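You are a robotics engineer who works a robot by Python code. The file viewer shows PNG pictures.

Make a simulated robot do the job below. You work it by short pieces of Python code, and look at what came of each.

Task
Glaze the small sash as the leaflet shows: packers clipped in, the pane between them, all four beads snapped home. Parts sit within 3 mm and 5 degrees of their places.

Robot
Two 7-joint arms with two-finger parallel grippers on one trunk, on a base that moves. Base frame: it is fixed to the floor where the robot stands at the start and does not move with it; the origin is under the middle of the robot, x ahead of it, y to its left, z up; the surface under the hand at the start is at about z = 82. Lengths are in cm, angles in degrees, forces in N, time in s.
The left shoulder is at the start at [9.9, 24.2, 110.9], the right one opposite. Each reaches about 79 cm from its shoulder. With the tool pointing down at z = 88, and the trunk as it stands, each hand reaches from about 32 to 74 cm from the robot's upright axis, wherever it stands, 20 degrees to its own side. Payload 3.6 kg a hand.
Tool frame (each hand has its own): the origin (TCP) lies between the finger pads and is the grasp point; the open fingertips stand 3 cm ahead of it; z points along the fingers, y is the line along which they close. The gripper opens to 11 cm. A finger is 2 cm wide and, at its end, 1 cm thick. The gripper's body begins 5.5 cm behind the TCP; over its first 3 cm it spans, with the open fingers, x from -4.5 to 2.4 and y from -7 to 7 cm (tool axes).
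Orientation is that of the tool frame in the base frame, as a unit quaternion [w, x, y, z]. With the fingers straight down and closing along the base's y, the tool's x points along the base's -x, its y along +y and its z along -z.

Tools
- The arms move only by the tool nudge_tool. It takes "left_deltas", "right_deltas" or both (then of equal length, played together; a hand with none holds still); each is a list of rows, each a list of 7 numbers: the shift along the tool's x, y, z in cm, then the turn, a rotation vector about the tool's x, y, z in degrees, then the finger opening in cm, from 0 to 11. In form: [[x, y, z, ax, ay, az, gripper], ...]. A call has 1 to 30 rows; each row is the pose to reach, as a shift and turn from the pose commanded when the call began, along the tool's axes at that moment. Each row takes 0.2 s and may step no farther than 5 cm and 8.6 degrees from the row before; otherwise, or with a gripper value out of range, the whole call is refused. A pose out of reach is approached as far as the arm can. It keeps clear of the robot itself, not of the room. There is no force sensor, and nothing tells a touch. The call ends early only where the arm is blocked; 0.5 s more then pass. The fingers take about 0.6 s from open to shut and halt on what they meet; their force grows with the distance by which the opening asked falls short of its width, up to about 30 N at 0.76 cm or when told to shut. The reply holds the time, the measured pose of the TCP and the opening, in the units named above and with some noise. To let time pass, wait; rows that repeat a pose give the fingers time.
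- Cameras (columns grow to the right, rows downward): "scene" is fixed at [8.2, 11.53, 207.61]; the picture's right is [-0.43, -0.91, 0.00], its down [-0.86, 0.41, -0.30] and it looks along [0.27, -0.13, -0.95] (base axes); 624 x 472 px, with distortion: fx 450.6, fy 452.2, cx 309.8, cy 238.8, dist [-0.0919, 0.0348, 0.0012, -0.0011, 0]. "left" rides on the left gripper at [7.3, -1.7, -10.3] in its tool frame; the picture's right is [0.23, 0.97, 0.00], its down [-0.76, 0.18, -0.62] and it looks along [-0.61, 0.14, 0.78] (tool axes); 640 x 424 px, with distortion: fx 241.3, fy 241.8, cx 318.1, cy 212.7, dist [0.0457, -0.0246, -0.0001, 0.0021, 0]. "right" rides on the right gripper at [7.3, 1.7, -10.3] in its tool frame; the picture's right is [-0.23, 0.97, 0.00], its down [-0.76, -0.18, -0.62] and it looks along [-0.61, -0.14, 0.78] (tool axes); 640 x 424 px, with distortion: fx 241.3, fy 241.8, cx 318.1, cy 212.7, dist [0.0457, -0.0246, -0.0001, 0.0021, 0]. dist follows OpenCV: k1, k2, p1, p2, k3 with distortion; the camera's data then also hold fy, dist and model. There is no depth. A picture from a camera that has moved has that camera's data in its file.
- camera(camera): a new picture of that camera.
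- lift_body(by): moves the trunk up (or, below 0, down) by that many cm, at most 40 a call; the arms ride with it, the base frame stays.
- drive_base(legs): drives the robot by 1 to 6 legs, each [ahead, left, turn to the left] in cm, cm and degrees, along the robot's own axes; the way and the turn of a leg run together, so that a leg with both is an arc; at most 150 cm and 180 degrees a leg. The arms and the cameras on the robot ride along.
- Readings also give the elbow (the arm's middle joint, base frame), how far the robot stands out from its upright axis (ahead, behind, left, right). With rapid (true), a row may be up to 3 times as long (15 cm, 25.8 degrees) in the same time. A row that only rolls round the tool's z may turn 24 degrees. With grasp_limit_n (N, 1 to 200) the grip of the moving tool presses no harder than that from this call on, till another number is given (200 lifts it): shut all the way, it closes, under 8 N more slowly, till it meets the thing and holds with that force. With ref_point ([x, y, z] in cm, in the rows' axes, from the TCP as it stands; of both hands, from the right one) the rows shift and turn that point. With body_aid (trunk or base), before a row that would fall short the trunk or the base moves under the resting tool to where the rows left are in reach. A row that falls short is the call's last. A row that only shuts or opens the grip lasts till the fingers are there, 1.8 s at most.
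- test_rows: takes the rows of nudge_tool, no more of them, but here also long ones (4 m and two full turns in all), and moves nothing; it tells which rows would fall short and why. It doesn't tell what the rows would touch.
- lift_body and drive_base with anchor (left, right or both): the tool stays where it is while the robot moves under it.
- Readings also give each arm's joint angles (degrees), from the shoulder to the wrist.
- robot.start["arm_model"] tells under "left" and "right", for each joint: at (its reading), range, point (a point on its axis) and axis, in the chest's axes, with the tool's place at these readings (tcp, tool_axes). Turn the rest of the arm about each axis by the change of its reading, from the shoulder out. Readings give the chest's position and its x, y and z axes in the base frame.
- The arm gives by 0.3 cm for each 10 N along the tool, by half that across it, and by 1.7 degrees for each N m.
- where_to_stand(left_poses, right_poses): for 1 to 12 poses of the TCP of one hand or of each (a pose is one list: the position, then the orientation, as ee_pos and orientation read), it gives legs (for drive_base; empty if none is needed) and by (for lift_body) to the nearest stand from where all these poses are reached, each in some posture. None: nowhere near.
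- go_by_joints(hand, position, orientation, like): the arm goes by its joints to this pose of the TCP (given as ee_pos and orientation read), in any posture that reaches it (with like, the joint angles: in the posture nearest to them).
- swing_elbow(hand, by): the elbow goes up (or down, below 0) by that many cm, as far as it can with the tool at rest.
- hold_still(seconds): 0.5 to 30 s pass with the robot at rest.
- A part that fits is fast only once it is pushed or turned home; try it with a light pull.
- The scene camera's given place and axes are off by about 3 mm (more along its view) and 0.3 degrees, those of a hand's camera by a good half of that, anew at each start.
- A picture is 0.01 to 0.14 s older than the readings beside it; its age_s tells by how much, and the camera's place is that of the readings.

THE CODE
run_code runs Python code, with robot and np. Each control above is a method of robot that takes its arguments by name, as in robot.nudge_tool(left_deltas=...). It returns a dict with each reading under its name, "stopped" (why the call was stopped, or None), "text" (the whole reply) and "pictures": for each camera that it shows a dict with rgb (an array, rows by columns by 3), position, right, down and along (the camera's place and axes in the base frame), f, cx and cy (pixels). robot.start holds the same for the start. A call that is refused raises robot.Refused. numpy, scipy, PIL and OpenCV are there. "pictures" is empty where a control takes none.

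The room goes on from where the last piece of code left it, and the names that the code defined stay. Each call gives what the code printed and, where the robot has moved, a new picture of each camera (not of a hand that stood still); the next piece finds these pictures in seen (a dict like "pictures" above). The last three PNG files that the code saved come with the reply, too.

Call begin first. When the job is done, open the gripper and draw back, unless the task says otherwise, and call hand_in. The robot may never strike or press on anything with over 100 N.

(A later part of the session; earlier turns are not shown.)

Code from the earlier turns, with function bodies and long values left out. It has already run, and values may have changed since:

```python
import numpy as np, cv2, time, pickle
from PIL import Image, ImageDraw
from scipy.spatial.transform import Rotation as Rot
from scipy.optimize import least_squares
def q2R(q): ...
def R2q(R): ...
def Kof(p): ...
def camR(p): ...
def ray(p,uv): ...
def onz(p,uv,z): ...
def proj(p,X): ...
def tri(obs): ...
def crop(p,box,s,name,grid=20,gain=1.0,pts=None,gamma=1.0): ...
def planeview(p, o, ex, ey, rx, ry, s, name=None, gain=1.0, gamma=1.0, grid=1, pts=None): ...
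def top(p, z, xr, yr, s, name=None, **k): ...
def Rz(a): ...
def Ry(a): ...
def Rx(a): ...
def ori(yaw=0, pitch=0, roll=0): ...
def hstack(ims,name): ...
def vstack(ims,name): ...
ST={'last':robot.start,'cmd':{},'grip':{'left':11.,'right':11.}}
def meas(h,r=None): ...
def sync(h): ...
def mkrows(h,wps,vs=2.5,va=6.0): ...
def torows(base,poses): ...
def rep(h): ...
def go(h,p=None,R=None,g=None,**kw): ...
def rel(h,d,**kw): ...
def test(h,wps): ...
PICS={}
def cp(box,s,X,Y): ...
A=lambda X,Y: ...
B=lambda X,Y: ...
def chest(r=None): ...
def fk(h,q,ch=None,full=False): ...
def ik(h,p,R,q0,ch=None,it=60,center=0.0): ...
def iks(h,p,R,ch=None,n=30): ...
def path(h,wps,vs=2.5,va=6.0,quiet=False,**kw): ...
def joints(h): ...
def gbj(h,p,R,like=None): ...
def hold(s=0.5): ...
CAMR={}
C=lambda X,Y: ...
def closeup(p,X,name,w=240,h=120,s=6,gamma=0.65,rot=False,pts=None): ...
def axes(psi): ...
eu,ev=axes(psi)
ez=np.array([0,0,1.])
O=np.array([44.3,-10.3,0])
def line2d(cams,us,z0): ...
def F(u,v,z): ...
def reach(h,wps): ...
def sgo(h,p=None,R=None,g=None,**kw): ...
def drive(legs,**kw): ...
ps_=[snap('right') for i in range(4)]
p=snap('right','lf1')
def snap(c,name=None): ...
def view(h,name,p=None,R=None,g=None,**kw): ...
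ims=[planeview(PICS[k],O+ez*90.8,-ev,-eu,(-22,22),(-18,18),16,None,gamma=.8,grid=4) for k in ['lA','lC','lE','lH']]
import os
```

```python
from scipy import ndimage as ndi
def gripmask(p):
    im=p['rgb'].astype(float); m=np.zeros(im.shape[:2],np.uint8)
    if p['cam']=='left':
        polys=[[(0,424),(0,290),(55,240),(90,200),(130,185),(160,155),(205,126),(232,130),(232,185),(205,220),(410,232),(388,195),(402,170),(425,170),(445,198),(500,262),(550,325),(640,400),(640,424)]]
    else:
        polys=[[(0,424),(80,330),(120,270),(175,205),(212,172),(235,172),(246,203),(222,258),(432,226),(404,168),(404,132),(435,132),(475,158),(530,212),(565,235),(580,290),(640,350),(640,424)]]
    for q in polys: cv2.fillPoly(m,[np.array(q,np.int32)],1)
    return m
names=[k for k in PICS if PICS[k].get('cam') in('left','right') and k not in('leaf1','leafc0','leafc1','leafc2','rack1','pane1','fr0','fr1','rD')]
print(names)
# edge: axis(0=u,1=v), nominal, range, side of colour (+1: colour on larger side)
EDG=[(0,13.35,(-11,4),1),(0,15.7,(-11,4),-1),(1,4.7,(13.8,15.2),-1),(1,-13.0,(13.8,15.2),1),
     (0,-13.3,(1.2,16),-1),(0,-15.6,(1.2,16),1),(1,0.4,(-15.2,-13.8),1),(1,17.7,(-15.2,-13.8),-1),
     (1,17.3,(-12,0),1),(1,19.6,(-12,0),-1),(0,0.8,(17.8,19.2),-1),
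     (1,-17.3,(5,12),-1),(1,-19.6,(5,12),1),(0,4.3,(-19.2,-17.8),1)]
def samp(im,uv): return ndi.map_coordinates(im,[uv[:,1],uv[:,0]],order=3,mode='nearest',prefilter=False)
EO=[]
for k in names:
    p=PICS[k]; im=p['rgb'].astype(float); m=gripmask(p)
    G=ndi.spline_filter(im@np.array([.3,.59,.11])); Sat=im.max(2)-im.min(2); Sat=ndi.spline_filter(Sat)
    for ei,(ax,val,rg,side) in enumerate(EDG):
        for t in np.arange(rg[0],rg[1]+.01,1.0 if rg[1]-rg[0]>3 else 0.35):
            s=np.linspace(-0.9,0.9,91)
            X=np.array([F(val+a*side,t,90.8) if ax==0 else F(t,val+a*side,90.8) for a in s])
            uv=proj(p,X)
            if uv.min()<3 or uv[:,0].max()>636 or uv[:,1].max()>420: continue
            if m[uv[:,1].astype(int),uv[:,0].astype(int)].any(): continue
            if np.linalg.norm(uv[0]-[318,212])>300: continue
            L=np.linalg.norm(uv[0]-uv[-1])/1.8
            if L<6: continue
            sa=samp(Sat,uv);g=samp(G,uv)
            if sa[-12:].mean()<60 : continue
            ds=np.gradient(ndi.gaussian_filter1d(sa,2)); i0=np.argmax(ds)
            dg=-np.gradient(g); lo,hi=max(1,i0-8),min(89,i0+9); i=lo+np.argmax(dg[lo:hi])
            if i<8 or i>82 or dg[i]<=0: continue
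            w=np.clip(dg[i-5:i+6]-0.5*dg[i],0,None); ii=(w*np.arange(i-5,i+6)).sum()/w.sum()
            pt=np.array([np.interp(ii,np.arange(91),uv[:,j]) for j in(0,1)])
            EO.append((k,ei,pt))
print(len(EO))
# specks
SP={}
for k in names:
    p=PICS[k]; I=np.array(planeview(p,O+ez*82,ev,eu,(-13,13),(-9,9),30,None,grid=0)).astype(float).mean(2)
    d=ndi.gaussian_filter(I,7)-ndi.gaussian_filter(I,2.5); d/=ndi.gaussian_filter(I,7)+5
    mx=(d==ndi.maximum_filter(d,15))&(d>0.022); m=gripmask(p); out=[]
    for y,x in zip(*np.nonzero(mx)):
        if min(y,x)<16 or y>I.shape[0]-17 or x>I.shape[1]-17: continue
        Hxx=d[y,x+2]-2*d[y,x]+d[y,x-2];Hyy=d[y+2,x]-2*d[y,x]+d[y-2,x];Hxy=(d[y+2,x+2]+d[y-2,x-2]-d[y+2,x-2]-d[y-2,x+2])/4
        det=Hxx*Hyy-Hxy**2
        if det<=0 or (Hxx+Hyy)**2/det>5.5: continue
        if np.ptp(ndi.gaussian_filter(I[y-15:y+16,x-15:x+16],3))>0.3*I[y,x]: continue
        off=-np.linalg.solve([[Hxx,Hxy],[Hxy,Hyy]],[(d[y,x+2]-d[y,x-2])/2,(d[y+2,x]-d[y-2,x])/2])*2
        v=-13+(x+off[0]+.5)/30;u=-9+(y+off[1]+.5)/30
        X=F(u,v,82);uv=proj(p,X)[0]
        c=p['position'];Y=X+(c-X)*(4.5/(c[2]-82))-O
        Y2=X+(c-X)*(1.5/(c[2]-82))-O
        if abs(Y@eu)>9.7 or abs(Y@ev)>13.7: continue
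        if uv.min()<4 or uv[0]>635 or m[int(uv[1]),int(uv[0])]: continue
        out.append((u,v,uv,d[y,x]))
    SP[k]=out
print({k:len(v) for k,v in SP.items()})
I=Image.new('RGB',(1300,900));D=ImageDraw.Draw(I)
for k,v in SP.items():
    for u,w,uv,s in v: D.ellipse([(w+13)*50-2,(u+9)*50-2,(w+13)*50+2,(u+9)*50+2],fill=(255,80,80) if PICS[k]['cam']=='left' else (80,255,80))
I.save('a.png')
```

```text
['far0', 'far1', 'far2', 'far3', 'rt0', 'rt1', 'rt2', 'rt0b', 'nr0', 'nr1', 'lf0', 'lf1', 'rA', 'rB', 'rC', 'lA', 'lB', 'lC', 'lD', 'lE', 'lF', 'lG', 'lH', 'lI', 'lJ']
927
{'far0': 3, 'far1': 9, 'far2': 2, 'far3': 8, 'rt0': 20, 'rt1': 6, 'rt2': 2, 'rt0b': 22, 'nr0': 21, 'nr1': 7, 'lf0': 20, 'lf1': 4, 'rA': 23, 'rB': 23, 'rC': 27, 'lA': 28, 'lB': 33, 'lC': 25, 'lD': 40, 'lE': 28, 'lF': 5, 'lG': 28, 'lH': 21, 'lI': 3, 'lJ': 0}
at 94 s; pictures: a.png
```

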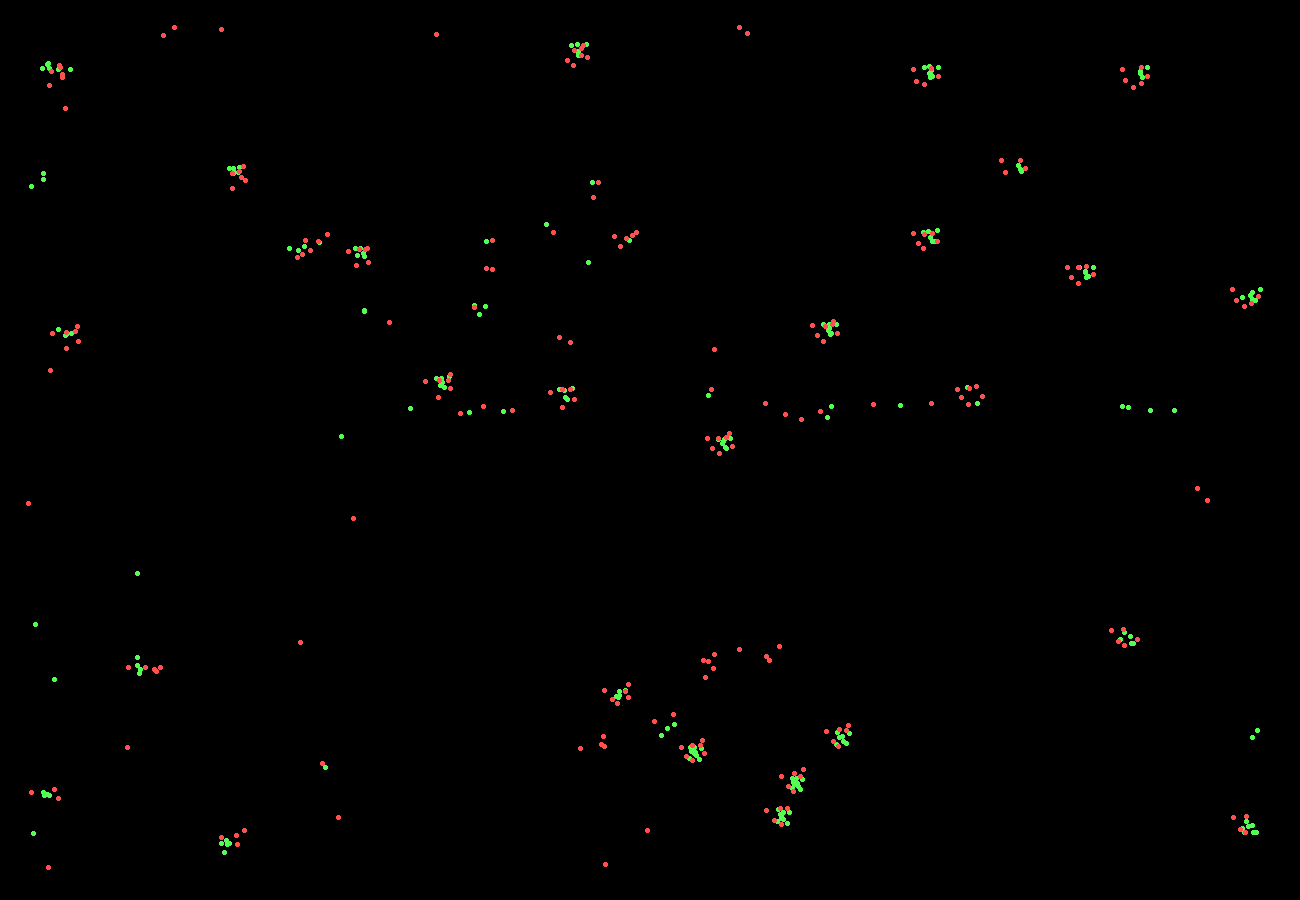

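```python
allp=[(k,u,v,uv) for k in names for u,v,uv,s in SP[k]]
UV=np.array([(a[1],a[2]) for a in allp]); used=np.zeros(len(UV),bool); CL=[]
while True:
    D_=np.linalg.norm(UV[:,None]-UV[None],axis=2); cnt=((D_<0.35)&~used[None]).sum(1)*(~used)
    i=cnt.argmax()
    if cnt[i]<6: break
    c=UV[(D_[i]<0.35)&~used].mean(0); sel=(np.linalg.norm(UV-c,axis=1)<0.42)&~used; used|=sel; CL.append((c,np.nonzero(sel)[0]))
print(len(CL))
def corr(p,m):
    q=dict(p); R=camR(p); q['position']=p['position']+R@m[:3]; R2=R@Rot.from_rotvec(m[3:6],degrees=True).as_matrix()
    q['right'],q['down'],q['along']=R2.T; return q
byk={k:[(e,pt) for kk,e,pt in EO if kk==k] for k in names}
spk={k:[(ci,allp[j][3]) for ci,(c,js) in enumerate(CL) for j in js if allp[j][0]==k] for k in names}
nE=len(EDG);nC=len(CL);nN=len(names)
def res(x,per=0,split=False):
    M={'left':x[0:6],'right':x[6:12]};ps,zt,ztab=x[12:15];bias={'left':x[15],'right':x[16]};ev_=x[17:17+nE];C_=x[17+nE:17+nE+2*nC].reshape(-1,2)
    eu2,ev2=axes(ps); out=[];d={}
    pv=x[17+nE+2*nC:].reshape(-1,6) if per else None
    for ki,k in enumerate(names):
        p=corr(PICS[k],M[PICS[k]['cam']]+(pv[ki] if per else 0)); r=[]
        if byk[k]:
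            e=np.array([a for a,b in byk[k]]);pts=np.array([b for a,b in byk[k]])
            ax=np.array([EDG[i][0] for i in e]);sd=np.array([EDG[i][3] for i in e])
            N=np.where(ax[:,None]==0,eu2,ev2)
            X=onz(p,pts,zt).reshape(-1,3); dist=((X-O)*N).sum(1)-ev_[e]
            a=proj(p,X);b=proj(p,X+0.01*N);T=np.cross(N,ez);t=proj(p,X+0.01*T)-a;t/=np.linalg.norm(t,axis=1,keepdims=True)
            sc=np.abs((b-a)[:,0]*t[:,1]-(b-a)[:,1]*t[:,0])*100
            r.append((dist*sc-bias[p['cam']]*sd)*0.6)
        if spk[k]:
            ci=[a for a,b in spk[k]];X=O+C_[ci,0:1]*eu+C_[ci,1:2]*ev+ez*ztab
            r.append((proj(p,X)-np.array([b for a,b in spk[k]])).ravel())
        if r: d[k]=np.concatenate(r); out+=r
    out.append(x[:12]/np.array([.15]*3+[.15]*3+[.15]*3+[.15]*3)*0.3)
    if per: out.append((pv/np.array([per]*3+[per]*3)).ravel()*0.3)
    return d if split else np.concatenate(out)
x0=np.r_[np.zeros(12),6.3,90.8,82,0,0,[e[1] for e in EDG],np.array([c for c,j in CL]).ravel()]
s=least_squares(res,x0,loss='soft_l1',f_scale=0.4)
x=s.x; print('L',x[:6],'R',x[6:12],'psi,zt,ztab',x[12:15],'bias',x[15:17],'edges',x[17:17+nE])
print({k:round(float(np.median(np.abs(v))*1.48),2) for k,v in res(x,split=True).items()})
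XBA=x
```

```text
28
L [-0.03  0.13 -0.19 -0.23  0.38  0.  ] R [ 0.02  0.07 -0.01  0.09  0.27 -0.2 ] psi,zt,ztab [ 6.65 91.   82.15] bias [0.52 0.57] edges [ 13.31  15.67   4.87 -12.69 -13.16 -15.54   0.32  18.06  17.3   19.67   0.91 -17.13 -19.51   4.25]
{'far0': 0.21, 'far1': 0.5, 'far2': 0.21, 'far3': 0.97, 'rt0': 0.27, 'rt1': 0.85, 'rt2': 0.73, 'rt0b': 0.88, 'nr0': 0.46, 'nr1': 0.19, 'lf0': 0.46, 'lf1': 1.59, 'rA': 0.29, 'rB': 0.57, 'rC': 0.32, 'lA': 0.53, 'lB': 1.0, 'lC': 0.81, 'lD': 0.34, 'lE': 0.31, 'lF': 0.46, 'lG': 0.97, 'lH': 0.79, 'lI': 0.52, 'lJ': 0.47}
at 94 s; pictures: none, as the robot has not moved
```

```python
from scipy.sparse import lil_matrix
x1=np.r_[XBA,np.zeros(6*nN)]
t0=time.time()
s=least_squares(lambda x:res(x,per=0.07),x1,loss='soft_l1',f_scale=0.3,max_nfev=15)
x=s.x; print(time.time()-t0)
print('L',x[:6],'R',x[6:12],'psi,zt,ztab',x[12:15],'bias',x[15:17],'edges',x[17:17+nE])
print({k:round(float(np.median(np.abs(v))*1.48),2) for k,v in res(x,per=0.07,split=True).items()})
pv=x[17+nE+2*nC:].reshape(-1,6); print('pv std',pv.std(0))
XBA2=x
for ki,k in enumerate(names):
    p=PICS[k];h=p['cam']
    if 'read' not in p: continue
    m=x[:6] if h=='left' else x[6:12]
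    q=corr(p,m+pv[ki]); Pr,Rr=p['read'];Pc,Rc=p['cmd']
    print(k,'pv',pv[ki],'| vs read',Rr.T@(q['position']-Pr),Rot.from_matrix(Rr.T@camR(q)@CAMR[h].T).as_rotvec(degrees=True),'| vs cmd',Rc.T@(q['position']-Pc),Rot.from_matrix(Rc.T@camR(q)@CAMR[h].T).as_rotvec(degrees=True))
```

```text
51.95724129676819
L [ 0.    0.13 -0.15 -0.11  0.13  0.2 ] R [ 0.01 -0.01 -0.01 -0.02  0.14 -0.05] psi,zt,ztab [ 6.49 90.97 82.01] bias [0.22 0.25] edges [ 13.31  15.61   4.79 -12.7  -13.16 -15.47   0.36  18.    17.31  19.6    0.89 -17.16 -19.45   4.26]
{'far0': 0.15, 'far1': 0.13, 'far2': 0.19, 'far3': 0.09, 'rt0': 0.11, 'rt1': 0.15, 'rt2': 0.06, 'rt0b': 0.11, 'nr0': 0.11, 'nr1': 0.08, 'lf0': 0.12, 'lf1': 0.12, 'rA': 0.1, 'rB': 0.14, 'rC': 0.16, 'lA': 0.12, 'lB': 0.12, 'lC': 0.1, 'lD': 0.13, 'lE': 0.14, 'lF': 0.16, 'lG': 0.08, 'lH': 0.12, 'lI': 0.15, 'lJ': 0.15}
pv std [0.05 0.06 0.06 0.03 0.03 0.04]
rA pv [ 0.03  0.01 -0.04  0.01  0.03 -0.03] | vs read [  7.14   1.72 -10.17] [ 0.05 -0.13 -0.06] | vs cmd [  7.02   1.65 -10.31] [ 0.02  0.12 -0.11]
rB pv [ 0.12 -0.03  0.07  0.01  0.02 -0.04] | vs read [  7.23   1.77 -10.22] [ 0.02 -0.17 -0.07] | vs cmd [  7.22   1.54 -10.25] [ 0.12 -0.12 -0.21]
rC pv [ 0.03 -0.04 -0.07 -0.04  0.01  0.02] | vs read [  7.4    1.74 -10.28] [ 0.03 -0.06 -0.18] | vs cmd [  7.53   1.69 -10.27] [-0.19 -0.3  -0.05]
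lA pv [ 0.11 -0.01  0.06 -0.03  0.04 -0.03] | vs read [  7.25  -1.69 -10.61] [-0.06  0.03  0.03] | vs cmd [  7.37  -1.53 -10.47] [-0.05 -0.32 -0.09]
lB pv [-0.04 -0.01 -0.07  0.03 -0.04  0.01] | vs read [  7.22  -1.66 -10.57] [-0.11 -0.1   0.07] | vs cmd [  7.24  -1.63 -10.57] [-0.07  0.01  0.02]
lC pv [ 0.    0.13 -0.03 -0.03  0.01  0.02] | vs read [  7.29  -1.71 -10.57] [-0.12 -0.12 -0.05] | vs cmd [  7.23  -1.65 -10.52] [-0.05  0.13 -0.08]
lD pv [ 0.01 -0.03 -0.02  0.05  0.02  0.03] | vs read [  7.21  -1.74 -10.59] [-0.13  0.1   0.03] | vs cmd [  7.24  -1.78 -10.63] [-0.24  0.05 -0.11]
lE pv [ 0.04 -0.03  0.05  0.    0.06  0.02] | vs read [  7.2   -1.75 -10.41] [-0.18 -0.13 -0.05] | vs cmd [  7.28  -1.71 -10.52] [-0.18 -0.13  0.06]
lF pv [-0.03  0.03 -0.03 -0.02 -0.04  0.07] | vs read [  7.22  -1.72 -10.44] [-0.07  0.08 -0.08] | vs cmd [  7.34  -1.6  -10.55] [ 0.07  0.13 -0.04]
lG pv [-0.04  0.05  0.04 -0.04 -0.04 -0.01] | vs read [  7.23  -1.62 -10.62] [-0.08 -0.18  0.08] | vs cmd [  7.33  -1.5  -10.6 ] [ 0.28 -0.18 -0.08]
lH pv [-0.06  0.06  0.04 -0.01 -0.03  0.01] | vs read [  7.25  -1.67 -10.56] [-0.16 -0.17 -0.12] | vs cmd [  7.19  -1.71 -10.66] [-0.17 -0.01  0.02]
lI pv [ 0.03 -0.03 -0.08  0.01  0.04 -0.06] | vs read [  7.25  -1.65 -10.5 ] [-0.13 -0.05 -0.01] | vs cmd [  7.16  -1.74 -10.55] [-0.02  0.07  0.14]
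lJ pv [ 0.01 -0.08 -0.    0.02  0.01 -0.04] | vs read [  7.29  -1.64 -10.5 ] [-0.13  0.03  0.1 ] | vs cmd [  7.21  -1.7  -10.5 ] [0.   0.09 0.15]
at 94 s; pictures: none, as the robot has not moved
```

```python
x=XBA2
MNT={'left':x[:6],'right':x[6:12]}
Oold=O.copy(); SPECK=np.array([Oold+c[0]*eu+c[1]*ev+ez*x[14] for c in x[17+nE:17+nE+2*nC].reshape(-1,2)])
psi=x[12]; ZT=x[13]; eu,ev=axes(psi); e_=x[17:17+nE].copy()
du=(e_[0]+e_[1]+e_[4]+e_[5])/4; dv=(e_[8]+e_[9]+e_[11]+e_[12])/4
O=Oold+eu*du+ev*dv
EDG2=[(a,e_[i]-(du if a==0 else dv),rg,sd) for i,(a,v,rg,sd) in enumerate(EDG)]
print(O,psi,[round(e[1],2) for e in EDG2])
CP={k:corr(PICS[k],MNT[PICS[k]['cam']]+pv[ki]) for ki,k in enumerate(names)}
# camera in tool
TP={};TR={}
for h in('left','right'):
    ks=[k for k in names if PICS[k]['cam']==h and 'read' in PICS[k]]
    TP[h]=np.mean([PICS[k]['read'][1].T@(CP[k]['position']-PICS[k]['read'][0]) for k in ks],0)
    TR[h]=Rot.from_matrix([PICS[k]['read'][1].T@camR(CP[k]) for k in ks]).mean().as_matrix()
print(TP)
def prof(p,side,rng,tr,z=86.5,n=None):
    # side: 0 far,1 left,2 near,3 right
    N=[eu,ev,-eu,-ev][side];T=np.cross(ez,N)
    I=planeview(p,O+ez*z,T,N,tr,rng,60,None,gamma=.65,grid=0.5)
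    c=p['position']-O
    return I,np.array([c@N,c[2]])
ims=[];cams=[]
for k in ['far3','far0','far1','far2']:
    I,c=prof(CP[k],0,(9.5,21.5),(-0.5,5.5)); ims.append(I);cams.append(c)
print(cams);hstack(ims,'a.png')
ims=[];cams2=[]
for k in ['lf1','lI','lJ','lH']:
    I,c=prof(CP[k],1,(13.5,25.5),(-3,3)); ims.append(I);cams2.append(c)
print(cams2);hstack(ims,'b.png')
```

```text
[ 44.36 -10.22   0.  ] 6.485580697149843 [np.float64(13.24), np.float64(15.54), np.float64(4.71), np.float64(-12.77), np.float64(-13.24), np.float64(-15.54), np.float64(0.29), np.float64(17.93), np.float64(17.23), np.float64(19.53), np.float64(0.82), np.float64(-17.23), np.float64(-19.53), np.float64(4.19)]
{'left': array([  7.24,  -1.69, -10.54]), 'right': array([  7.26,   1.74, -10.22])}
[array([  8.77, 106.88]), array([  6.32, 106.31]), array([ -1.02, 103.64]), array([-1.31, 99.97])]
[array([  7.96, 105.28]), array([  5.28, 104.34]), array([  2.99, 100.47]), array([ -1.27, 114.66])]
at 94 s; pictures: a.png, b.png
```

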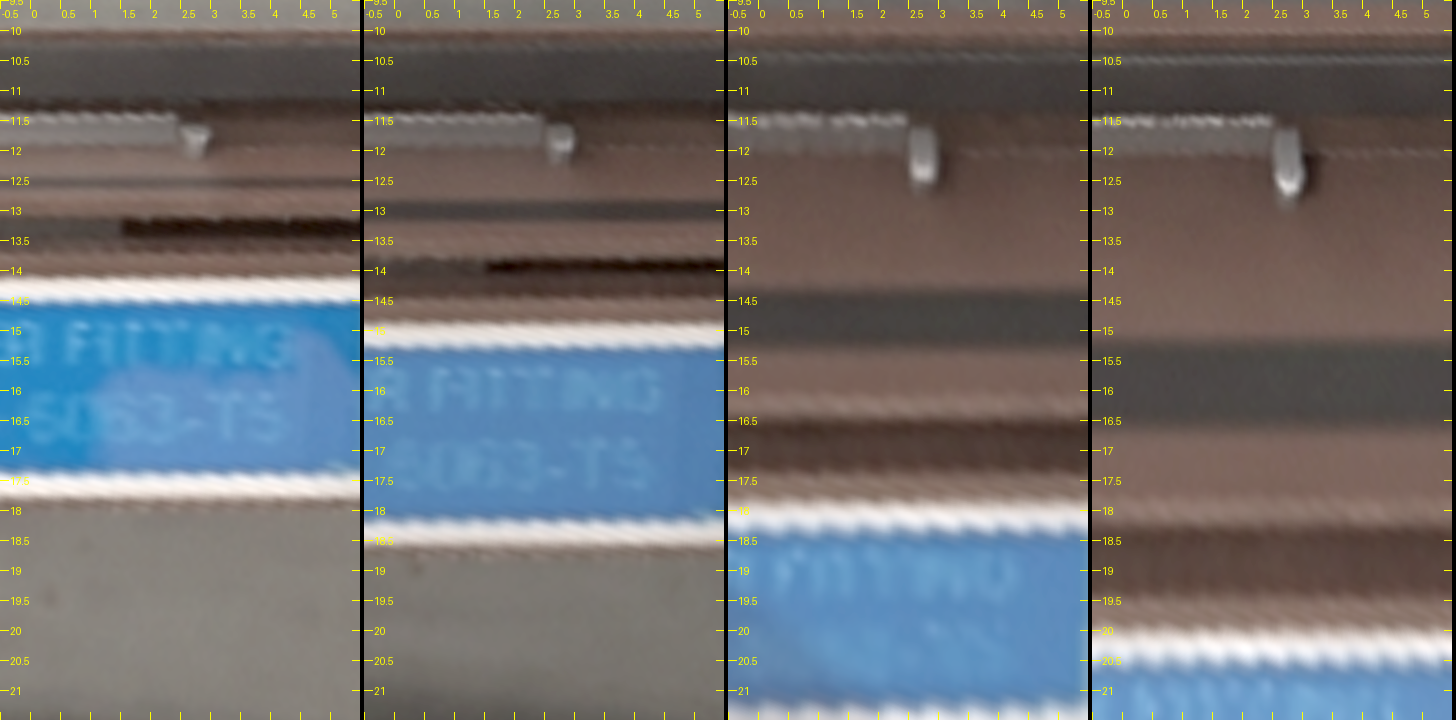

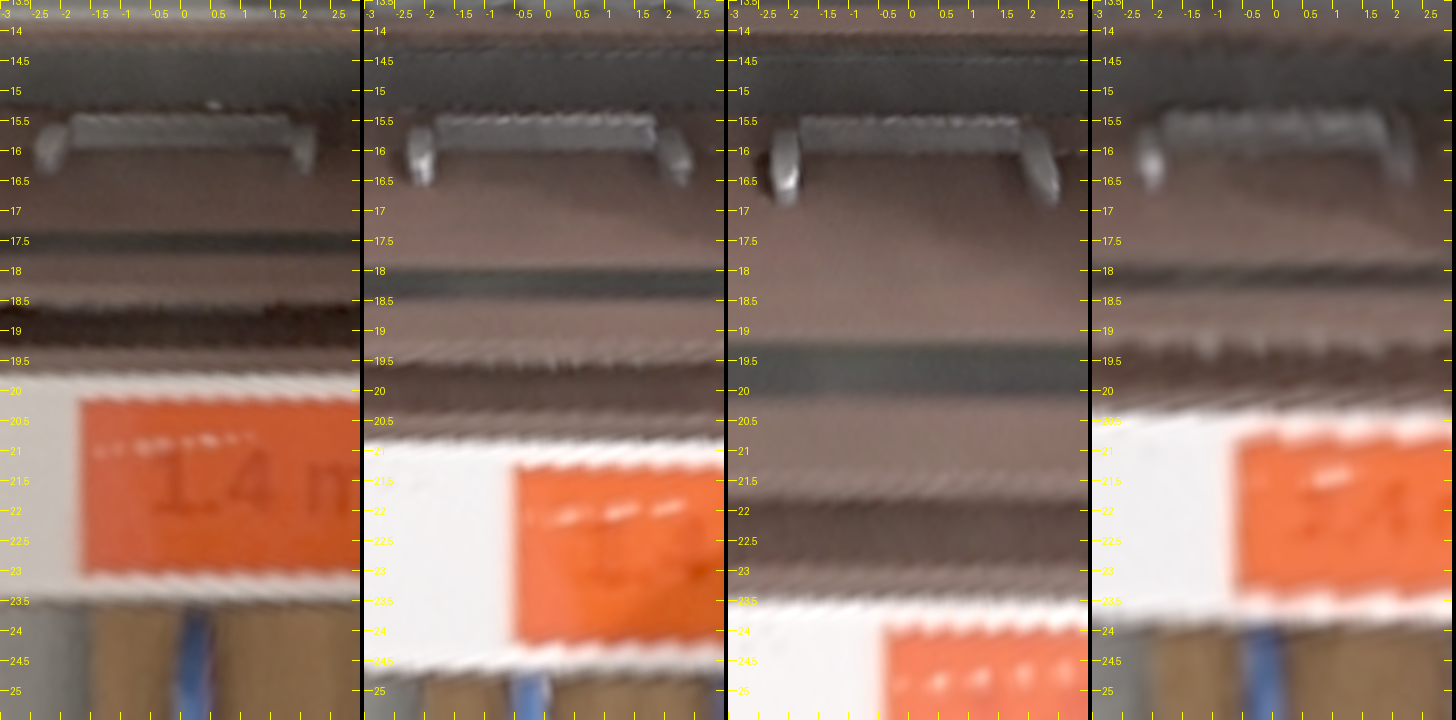

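```python
for nm,us in {'lip':[10.02,10.02,10.1,10.08],'gasket in':[10.25,10.27,10.45,10.48],'gasket out':[11.15,11.17,11.38,11.42],'clip front':[11.42,11.43,11.5,11.48],'wall bottom':[11.9,11.93,12.02,12.04],
 'band bot':[12.47,12.83,14.35,15.2],'band top':[12.62,13.17,15.3,16.65],'wall top':[12.85,13.5,16.1,17.8],'groove in':[13.13,13.8,16.5,18.3],'groove out':[13.7,14.45,17.4,19.45],'white':[14.13,14.88,17.87,20.0],'blue':[14.55,15.28,18.37,20.55],'white end':[17.8,18.57,None,None],'post top':[11.85,11.95,12.5,12.75]}.items():
    print(nm,*line2d(cams,us,86.5))
print()
for nm,us in {'clip front':[15.43,15.47,15.5,15.35],'wall bottom':[15.95,16.0,16.02,15.98],'band bot':[17.37,17.97,19.22,17.87],'band top':[17.75,18.48,20.15,18.3],'groove in':[18.6,19.57,21.8,19.4],'groove out':[19.3,20.35,22.95,20.0],'white':[19.75,20.85,23.5,20.35],'post':[16.35,16.55,16.85,16.55]}.items():
    print(nm,*line2d(cams2,us,86.5))
sgo('left',F(0,10,104),ori(6.3-270,0))
sgo('left',F(-4,20,104),ori(6.3-90,0),va=8)
view('left','rk0',[35,17,96],ori(6.3-90,0))
p=PICS['rk0'];crop(p,(100,0,540,240),3.4,'a.png')
```

```text
lip [10.01 86.6 ] [-0.0, 0.01, -0.02, 0.02]
gasket in [10.22 86.81] [-0.01, 0.01, -0.02, 0.02]
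gasket out [11.1  86.86] [-0.01, 0.02, -0.02, 0.02]
clip front [11.41 86.59] [0.0, 0.0, -0.02, 0.02]
wall bottom [11.88 86.67] [0.0, -0.0, -0.01, 0.01]
band bot [11.98 89.13] [-0.01, 0.02, -0.01, 0.01]
band top [11.95 90.02] [-0.0, 0.0, 0.0, -0.01]
wall top [12.03 90.57] [-0.01, 0.01, -0.01, 0.01]
groove in [12.23 90.67] [-0.01, 0.01, -0.01, 0.01]
groove out [12.63 90.93] [0.0, -0.0, -0.01, 0.01]
white [12.96 90.95] [-0.0, 0.0, -0.01, 0.01]
blue [13.26 91.  ] [-0.01, 0.02, -0.03, 0.02]
white end [15.86 90.89] [0.0, -0.0, None, None]
post top [11.68 87.53] [-0.02, 0.02, -0.01, 0.0]

clip front [15.35 86.64] [-0.02, -0.04, -0.03, 0.08]
wall bottom [15.9  86.64] [0.01, -0.02, 0.01, 0.0]
band bot [15.97 89.3 ] [0.0, -0.01, 0.0, 0.0]
band top [15.96 89.9 ] [-0.02, -0.0, -0.01, 0.03]
groove in [16.33 90.58] [0.05, 0.03, 0.03, -0.09]
groove out [16.64 90.91] [0.01, 0.03, -0.0, -0.03]
white [16.94 90.97] [-0.01, -0.02, -0.0, 0.02]
post [15.96 87.41] [0.02, -0.02, 0.01, -0.01]
left t 95.4 pos [ 43.34  -0.28 104.22] err [0.11 0.   0.22] rot err [-0.01  0.16 -0.22] w 11.01
left t 100.5 pos [ 38.09   9.35 104.1 ] err [-0.04  0.15  0.1 ] rot err [ 0.01 -0.16 -0.14] w 11.01
left t 102.5 pos [34.95 17.1  95.85] err [-0.05  0.1  -0.15] rot err [ 0.09 -0.24 -0.14] w 11.01
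   cam in tool [  7.24  -1.76 -10.45] [ 0.16  0.03 -0.04] q [ 140.7   38.6 -125.3  123.1  132.8  -79.7   10.3]
at 102 s; pictures: scene, left, a.png
```

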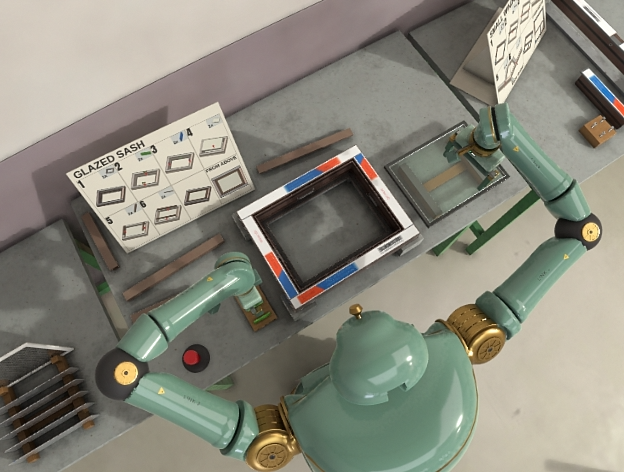

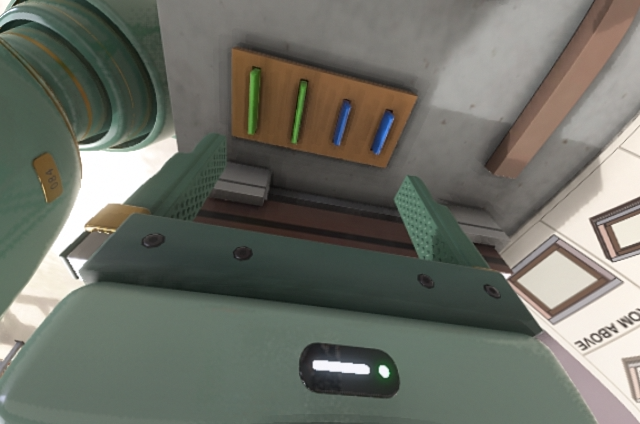

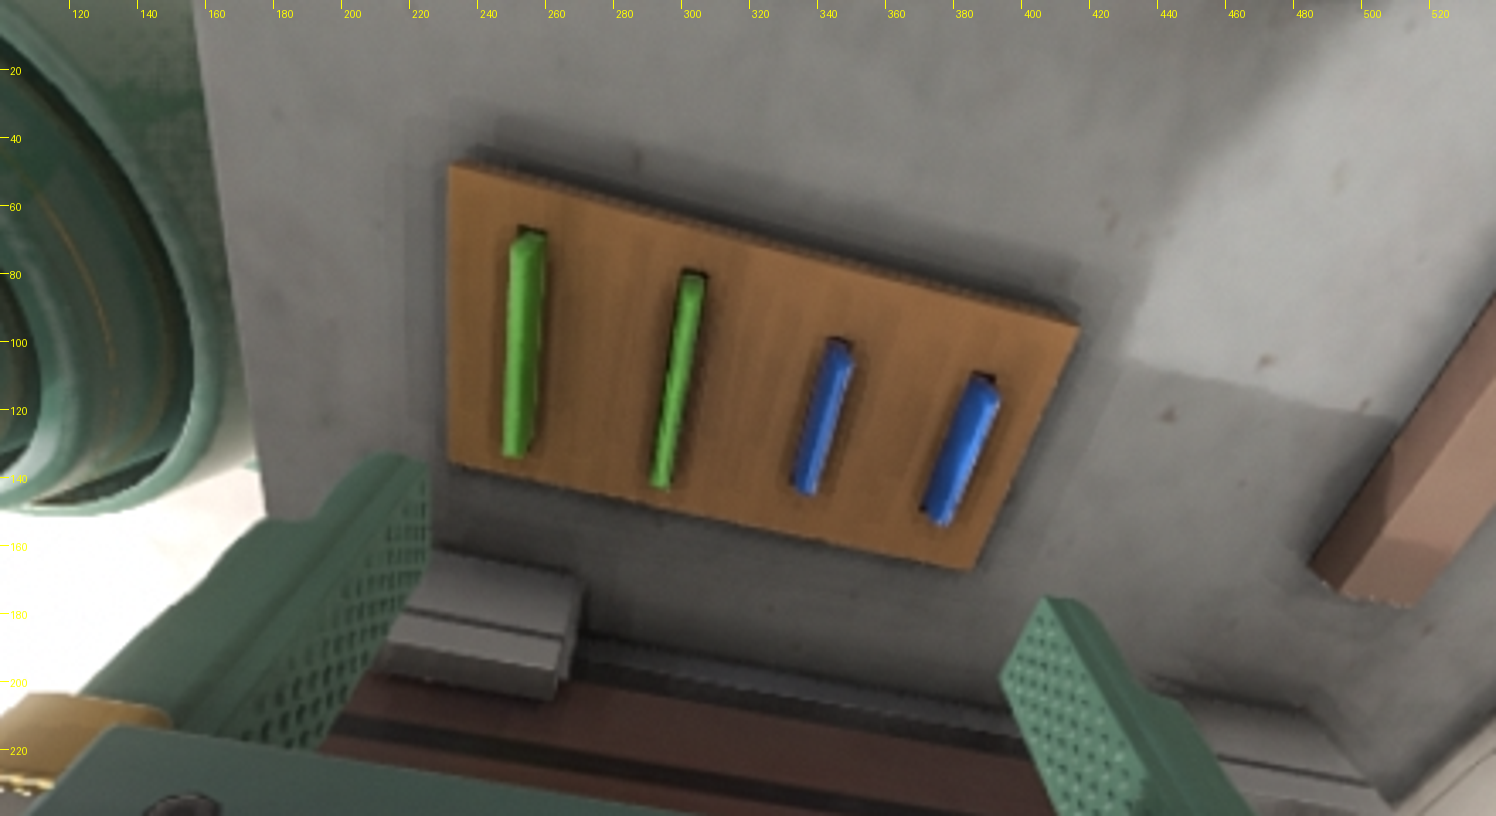

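```python
def best(p):
    h=p['cam']; q=corr(p,MNT[h])
    if 'read' in p:
        Pr,Rr=p['read']; P2=Pr+Rr@TP[h]; R2=Rr@TR[h]
        q['position']=0.4*q['position']+0.6*P2
        R=Rot.from_matrix([camR(q),R2]).mean([0.7,0.3]).as_matrix(); q['right'],q['down'],q['along']=R.T
    return q
view('left','rk1',[31,19,91.5],ori(6.3-90,35))
view('left','rk2',[35,18,96],ori(6.3,0))
view('left','rk3',[30,18,91],ori(6.3,20))
view('left','rk4',[30,20,90.5],ori(6.3,40))
closeup(PICS['rk1'],[33,17,84],'c0.png',w=280,h=130,s=5.4,gamma=.8)
closeup(PICS['rk3'],[34,17,84],'c1.png',w=200,h=200,s=6,gamma=.8)
closeup(PICS['rk4'],[34,17,84],'c2.png',w=200,h=160,s=7,gamma=.8)
```

```text
left t 104.5 pos [31.05 18.99 91.45] err [ 0.05 -0.01 -0.05] rot err [ 0.31 -0.01 -0.17] w 11.01
   cam in tool [  7.34  -1.7  -10.41] [ 0.21 -0.04 -0.09] q [ 123.6   72.1 -120.7  134.8  118.4  -54.2  -16.6]
left t 108.6 pos [34.94 18.02 95.98] err [-0.06  0.02 -0.02] rot err [-0.1  -0.24  0.12] w 11.01
   cam in tool [  7.21  -1.72 -10.41] [ 0.3  -0.09 -0.06] q [ 142.    39.7 -127.4  123.3  132.6  -78.8   98.4]
left hand would fall short: row 1 (row 1: joint 4 at its end (1 is at the shoulder); short by 1.2 cm and 3.0 degrees; the last pose is in reach with the trunk moved by 5.0 cm; with body_aid the robot looks for a place from which the rows are in reach)
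Traceback (most recent call last):
  File "code28", line 11, in <module>
    view('left','rk3',[30,18,91],ori(6.3,20))
    ~~~~^^^^^^^^^^^^^^^^^^^^^^^^^^^^^^^^^^^^^
  File "code21", line 9, in view
    sgo(h,p,R,g,quiet=True,**kw); hold(); rep(h); q=snap(h,name)
    ~~~^^^^^^^^^^^^^^^^^^^^^^^^^
  File "code18", line 10, in sgo
    if not reach(h,[(p,R,g)]): raise RuntimeError('not reachable')
                               ^^^^^^^^^^^^^^^^^^^^^^^^^^^^^^^^^^^
RuntimeError: not reachable
at 109 s; pictures: scene, left
```

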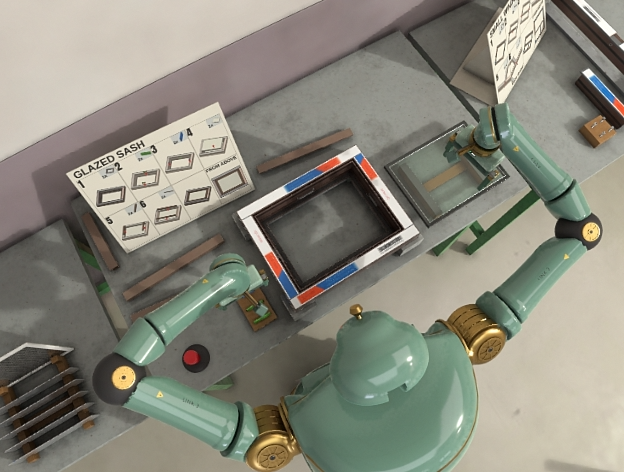

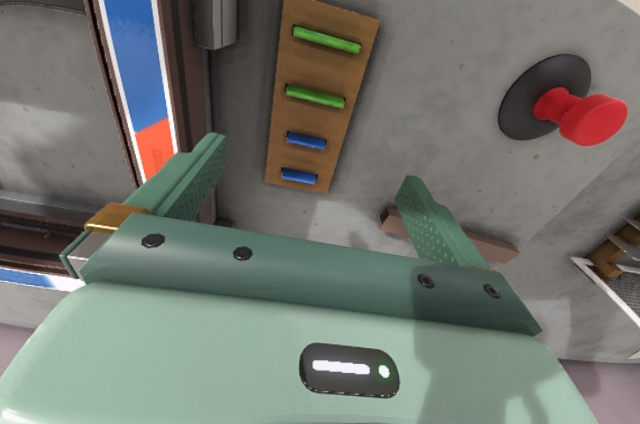

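```python
closeup(PICS['rk1'],[33,17,84],'c0.png',w=280,h=130,s=5.4,gamma=.8)
view('left','rk3',[36,19.5,91.5],ori(6.3,25))
closeup(PICS['rk3'],[35,17,84],'c1.png',w=200,h=200,s=6,gamma=.8)
sgo('left',[36,19.5,97],ori(6.3,0))
view('left','rk4',[30,19.5,96],ori(6.3-179,0),va=8)
view('left','rk5',[30,20,91],ori(6.3-180,35))
closeup(PICS['rk5'],[34,17,84],'c2.png',w=200,h=200,s=6,gamma=.8)
```

```text
c0.png box (209, 52)
left t 110.5 pos [36.12 19.52 91.62] err [0.12 0.02 0.12] rot err [0.09 0.02 0.18] w 11.01
   cam in tool [  7.21  -1.65 -10.39] [ 0.19 -0.04 -0.08] q [ 131.5   44.7 -127.   138.4   88.5  -81.2  127.1]
c1.png box (196, 0)
left t 111.9 pos [36.05 19.64 97.06] err [0.05 0.14 0.06] rot err [-0.1  -0.24  0.01] w 11.01
left t 117.3 pos [30.11 19.47 95.95] err [ 0.11 -0.03 -0.05] rot err [0.11 0.12 0.15] w 11.01
   cam in tool [  7.08  -1.82 -10.31] [ 0.11 -0.05 -0.02] q [ 110.2   53.3  -89.5  134.3  134.4 -111.8  -55. ]
left t 119.4 pos [30.14 20.04 90.9 ] err [ 0.14  0.04 -0.1 ] rot err [ 0.02 -0.16 -0.17] w 11.01
   cam in tool [  7.28  -1.72 -10.37] [ 0.05  0.11 -0.23] q [ 101.    47.6  -96.3  109.8  158.8 -118.6  -71.3]
c2.png box (318, 0)
at 119 s; pictures: scene, left, c0.png, c1.png, c2.png
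```

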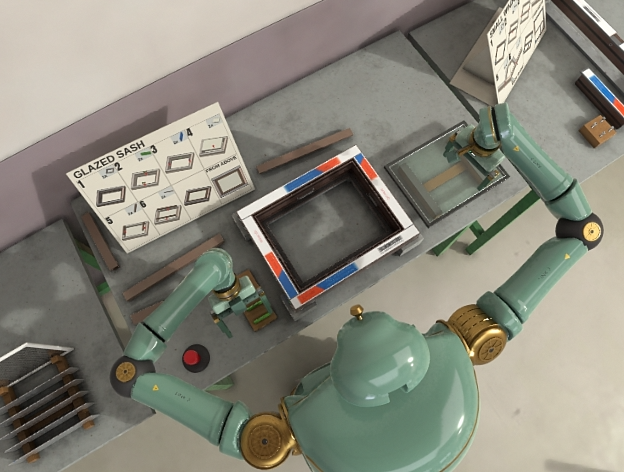

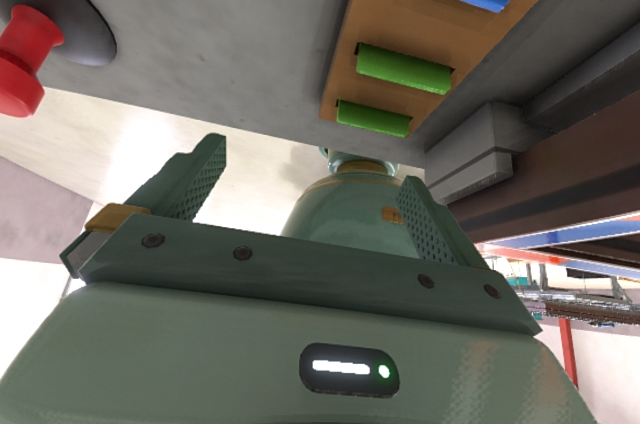

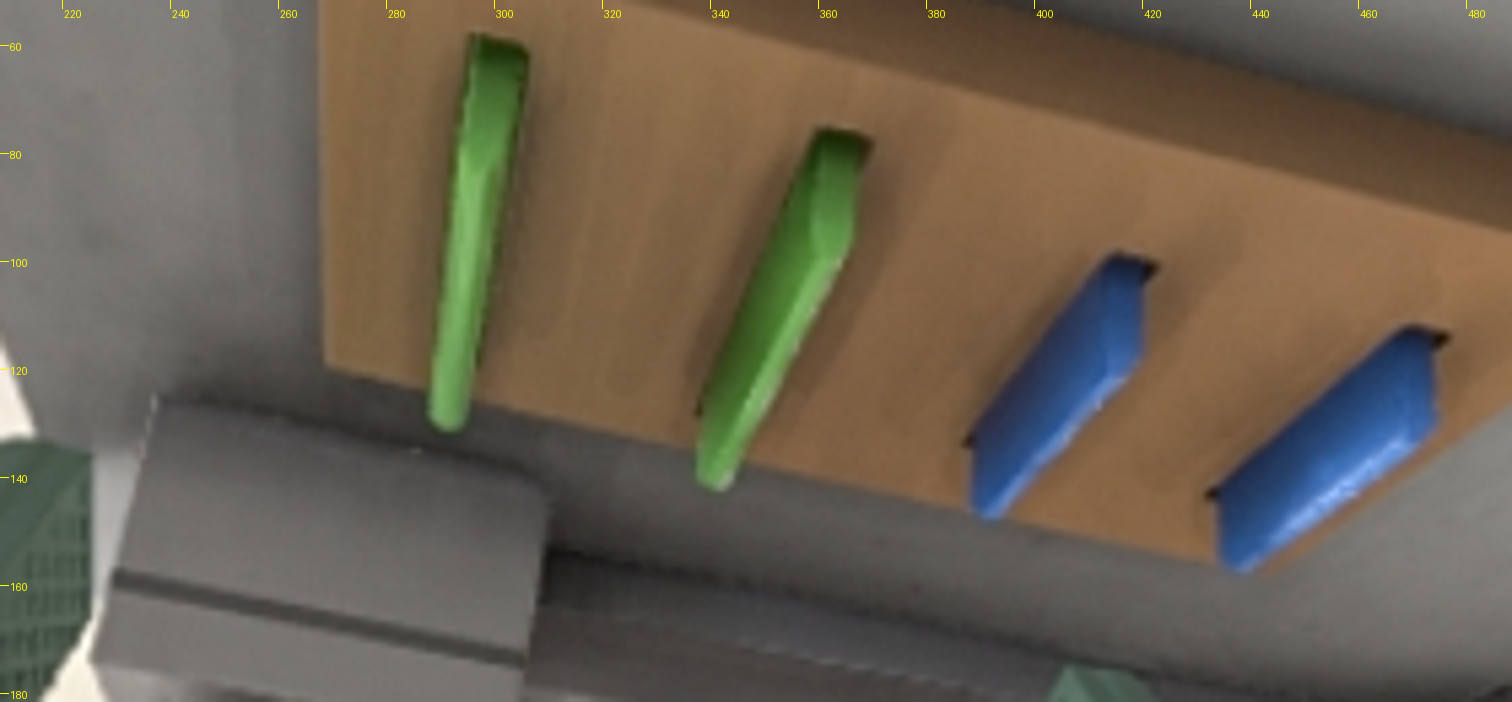

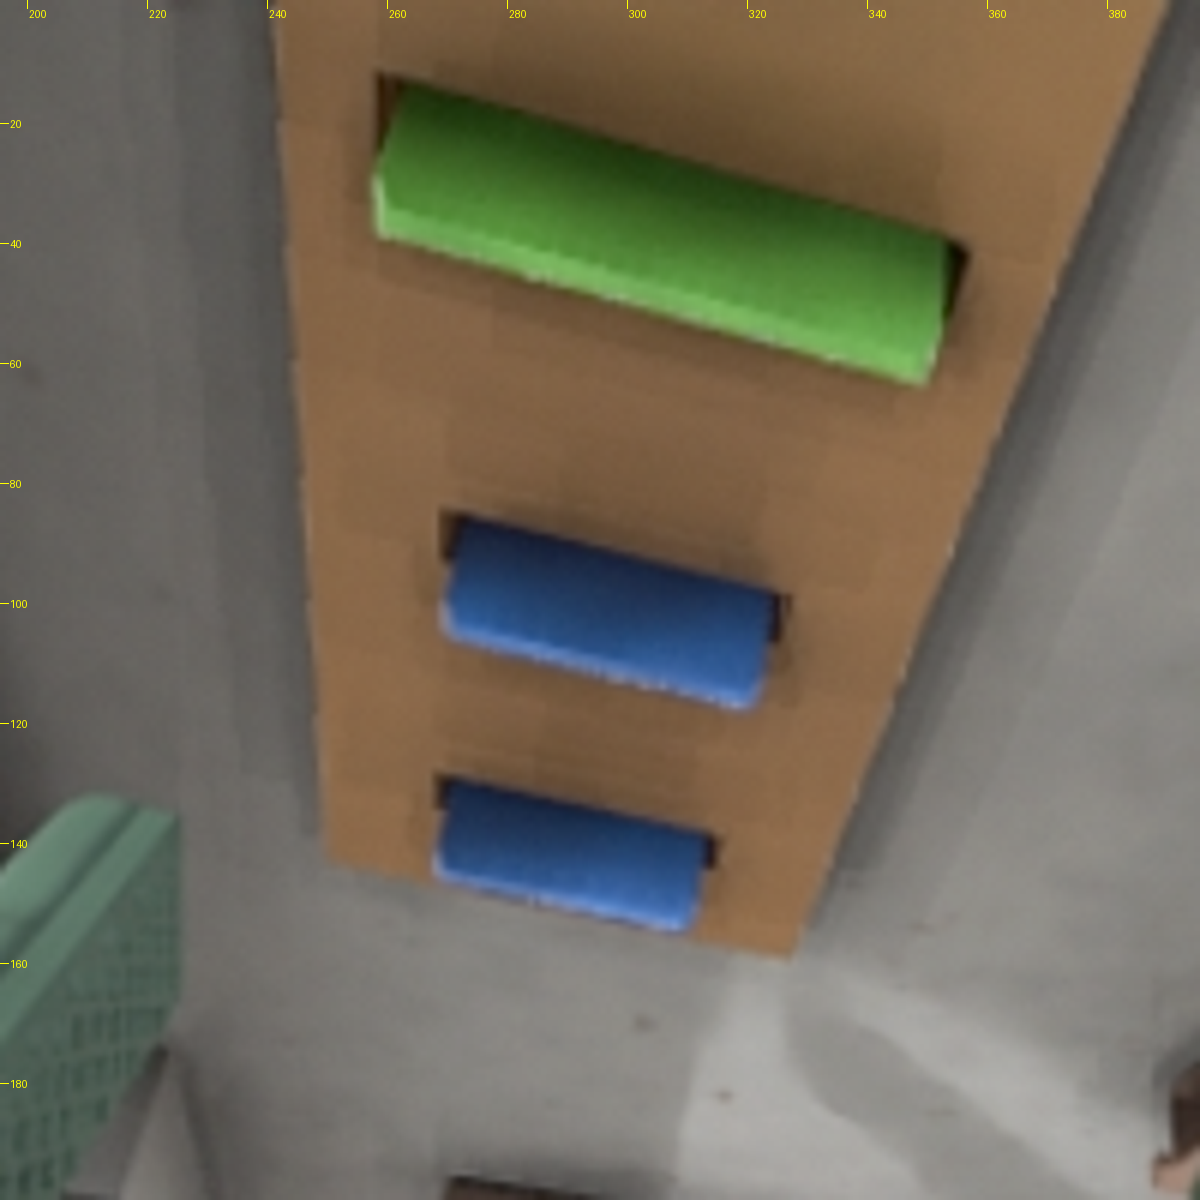

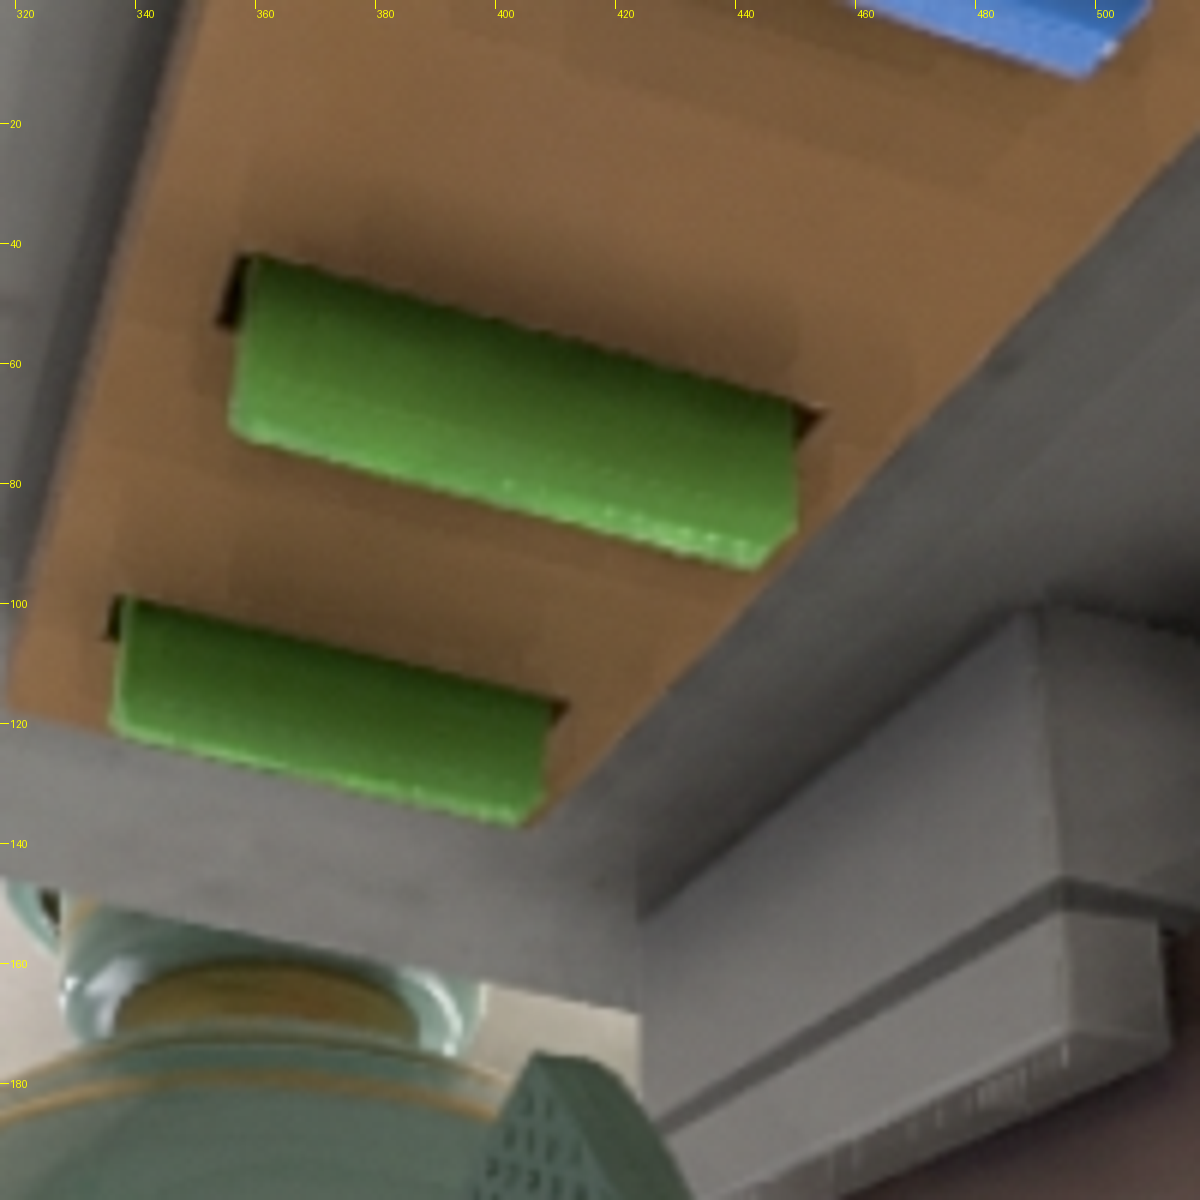

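```python
B={k:best(PICS[k]) for k in ['rk0','rk1','rk2','rk3','rk4','rk5','rack1']}
a0=lambda X,Y:cp((100,0),3.4,X,Y);a1=lambda X,Y:cp((209,52),5.4,X,Y);a3=lambda X,Y:cp((196,0),6,X,Y);a5=lambda X,Y:cp((318,0),6,X,Y)
Q={}
for nm,obs in {'NR':[('rk0',a0(448,461)),('rk1',a1(324,366)),('rk5',a5(530,828))],
 'NL':[('rk0',a0(449,164)),('rk5',a5(5,708))],
 'FL':[('rk0',a0(1081,326)),('rk3',a3(797,960))],
 'FR':[('rk0',a0(971,570)),('rk3',a3(326,860))],
 'g2 slot NL':[('rk1',a1(817,126)),('rk3',a3(970,247)),('rk5',a5(215,325))],
 'g2 slot FL':[('rk1',a1(873,138)),('rk5',a5(236,252))],
 'g2 slot NR':[('rk1',a1(695,413)),('rk3',a3(376,70))],
 'g2 top L':[('rk1',a1(835,270)),('rk3',a3(925,385)),('rk5',a5(245,440))],
 'g2 top R':[('rk1',a1(716,490)),('rk3',a3(382,238)),('rk5',a5(752,569))],
 }.items():
    X,e=tri([(B[k],uv) for k,uv in obs]);Q[nm]=X;print(nm,X,e)
d=(Q['FL']-Q['NL'])+(Q['FR']-Q['NR']);print('yaw',np.degrees(np.arctan2(d[1],d[0])))
RO=(Q['FL']+Q['NL']+Q['FR']+Q['NR'])/4; rpsi=np.degrees(np.arctan2(d[1],d[0])); ru,rv=axes(rpsi); print(RO)
ims=[planeview(B[k],RO,-rv,-ru,(-4.5,4.5),(-9,9),45,None,gamma=.8) for k in ['rk0','rk2','rk4']]
hstack(ims,'a.png')
ims=[planeview(B['rk1'],RO+rv*2.45,ru,-ez,(-7.5,0),(-2.5,1),200,None,gamma=.8,grid=.5),planeview(B['rk1'],RO+rv*1.8,ru,-ez,(0,7.5),(-2.5,1),200,None,gamma=.8,grid=.5)]
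vstack(ims,'b.png')
```

```text
NR [27.56 12.94 83.26] [array([-0.1,  0.7]), array([ 0.4, -0.4]), array([-0.7,  0.1])]
NL [26.82 20.02 83.29] [array([-0.1,  1.1]), array([-0.9, -0.4])]
FL [42.54 21.93 83.43] [array([-0. , -0.1]), array([-0.1,  0. ])]
FR [43.4  14.79 83.36] [array([-0. ,  0.6]), array([ 0.7, -0.2])]
g2 slot NL [32.49 19.8  83.39] [array([0.8, 0.9]), array([-0.4, -1.4]), array([-1.1, -0.1])]
g2 slot FL [33.1  19.85 83.29] [array([-0.1,  0.1]), array([-0.1, -0.2])]
g2 slot NR [33.1  14.46 83.33] [array([0.5, 0.5]), array([ 0.3, -1.3])]
g2 top L [32.91 19.58 84.98] [array([0.1, 0.4]), array([-0.9, -0.4]), array([-1.3, -0.3])]
g2 top R [33.43 14.89 84.89] [array([0.4, 1.2]), array([ 0.9, -1.9]), array([ 0.3, -0.6])]
yaw 6.794440963413849
[35.08 17.42 83.33]
at 119 s; pictures: a.png, b.png
```

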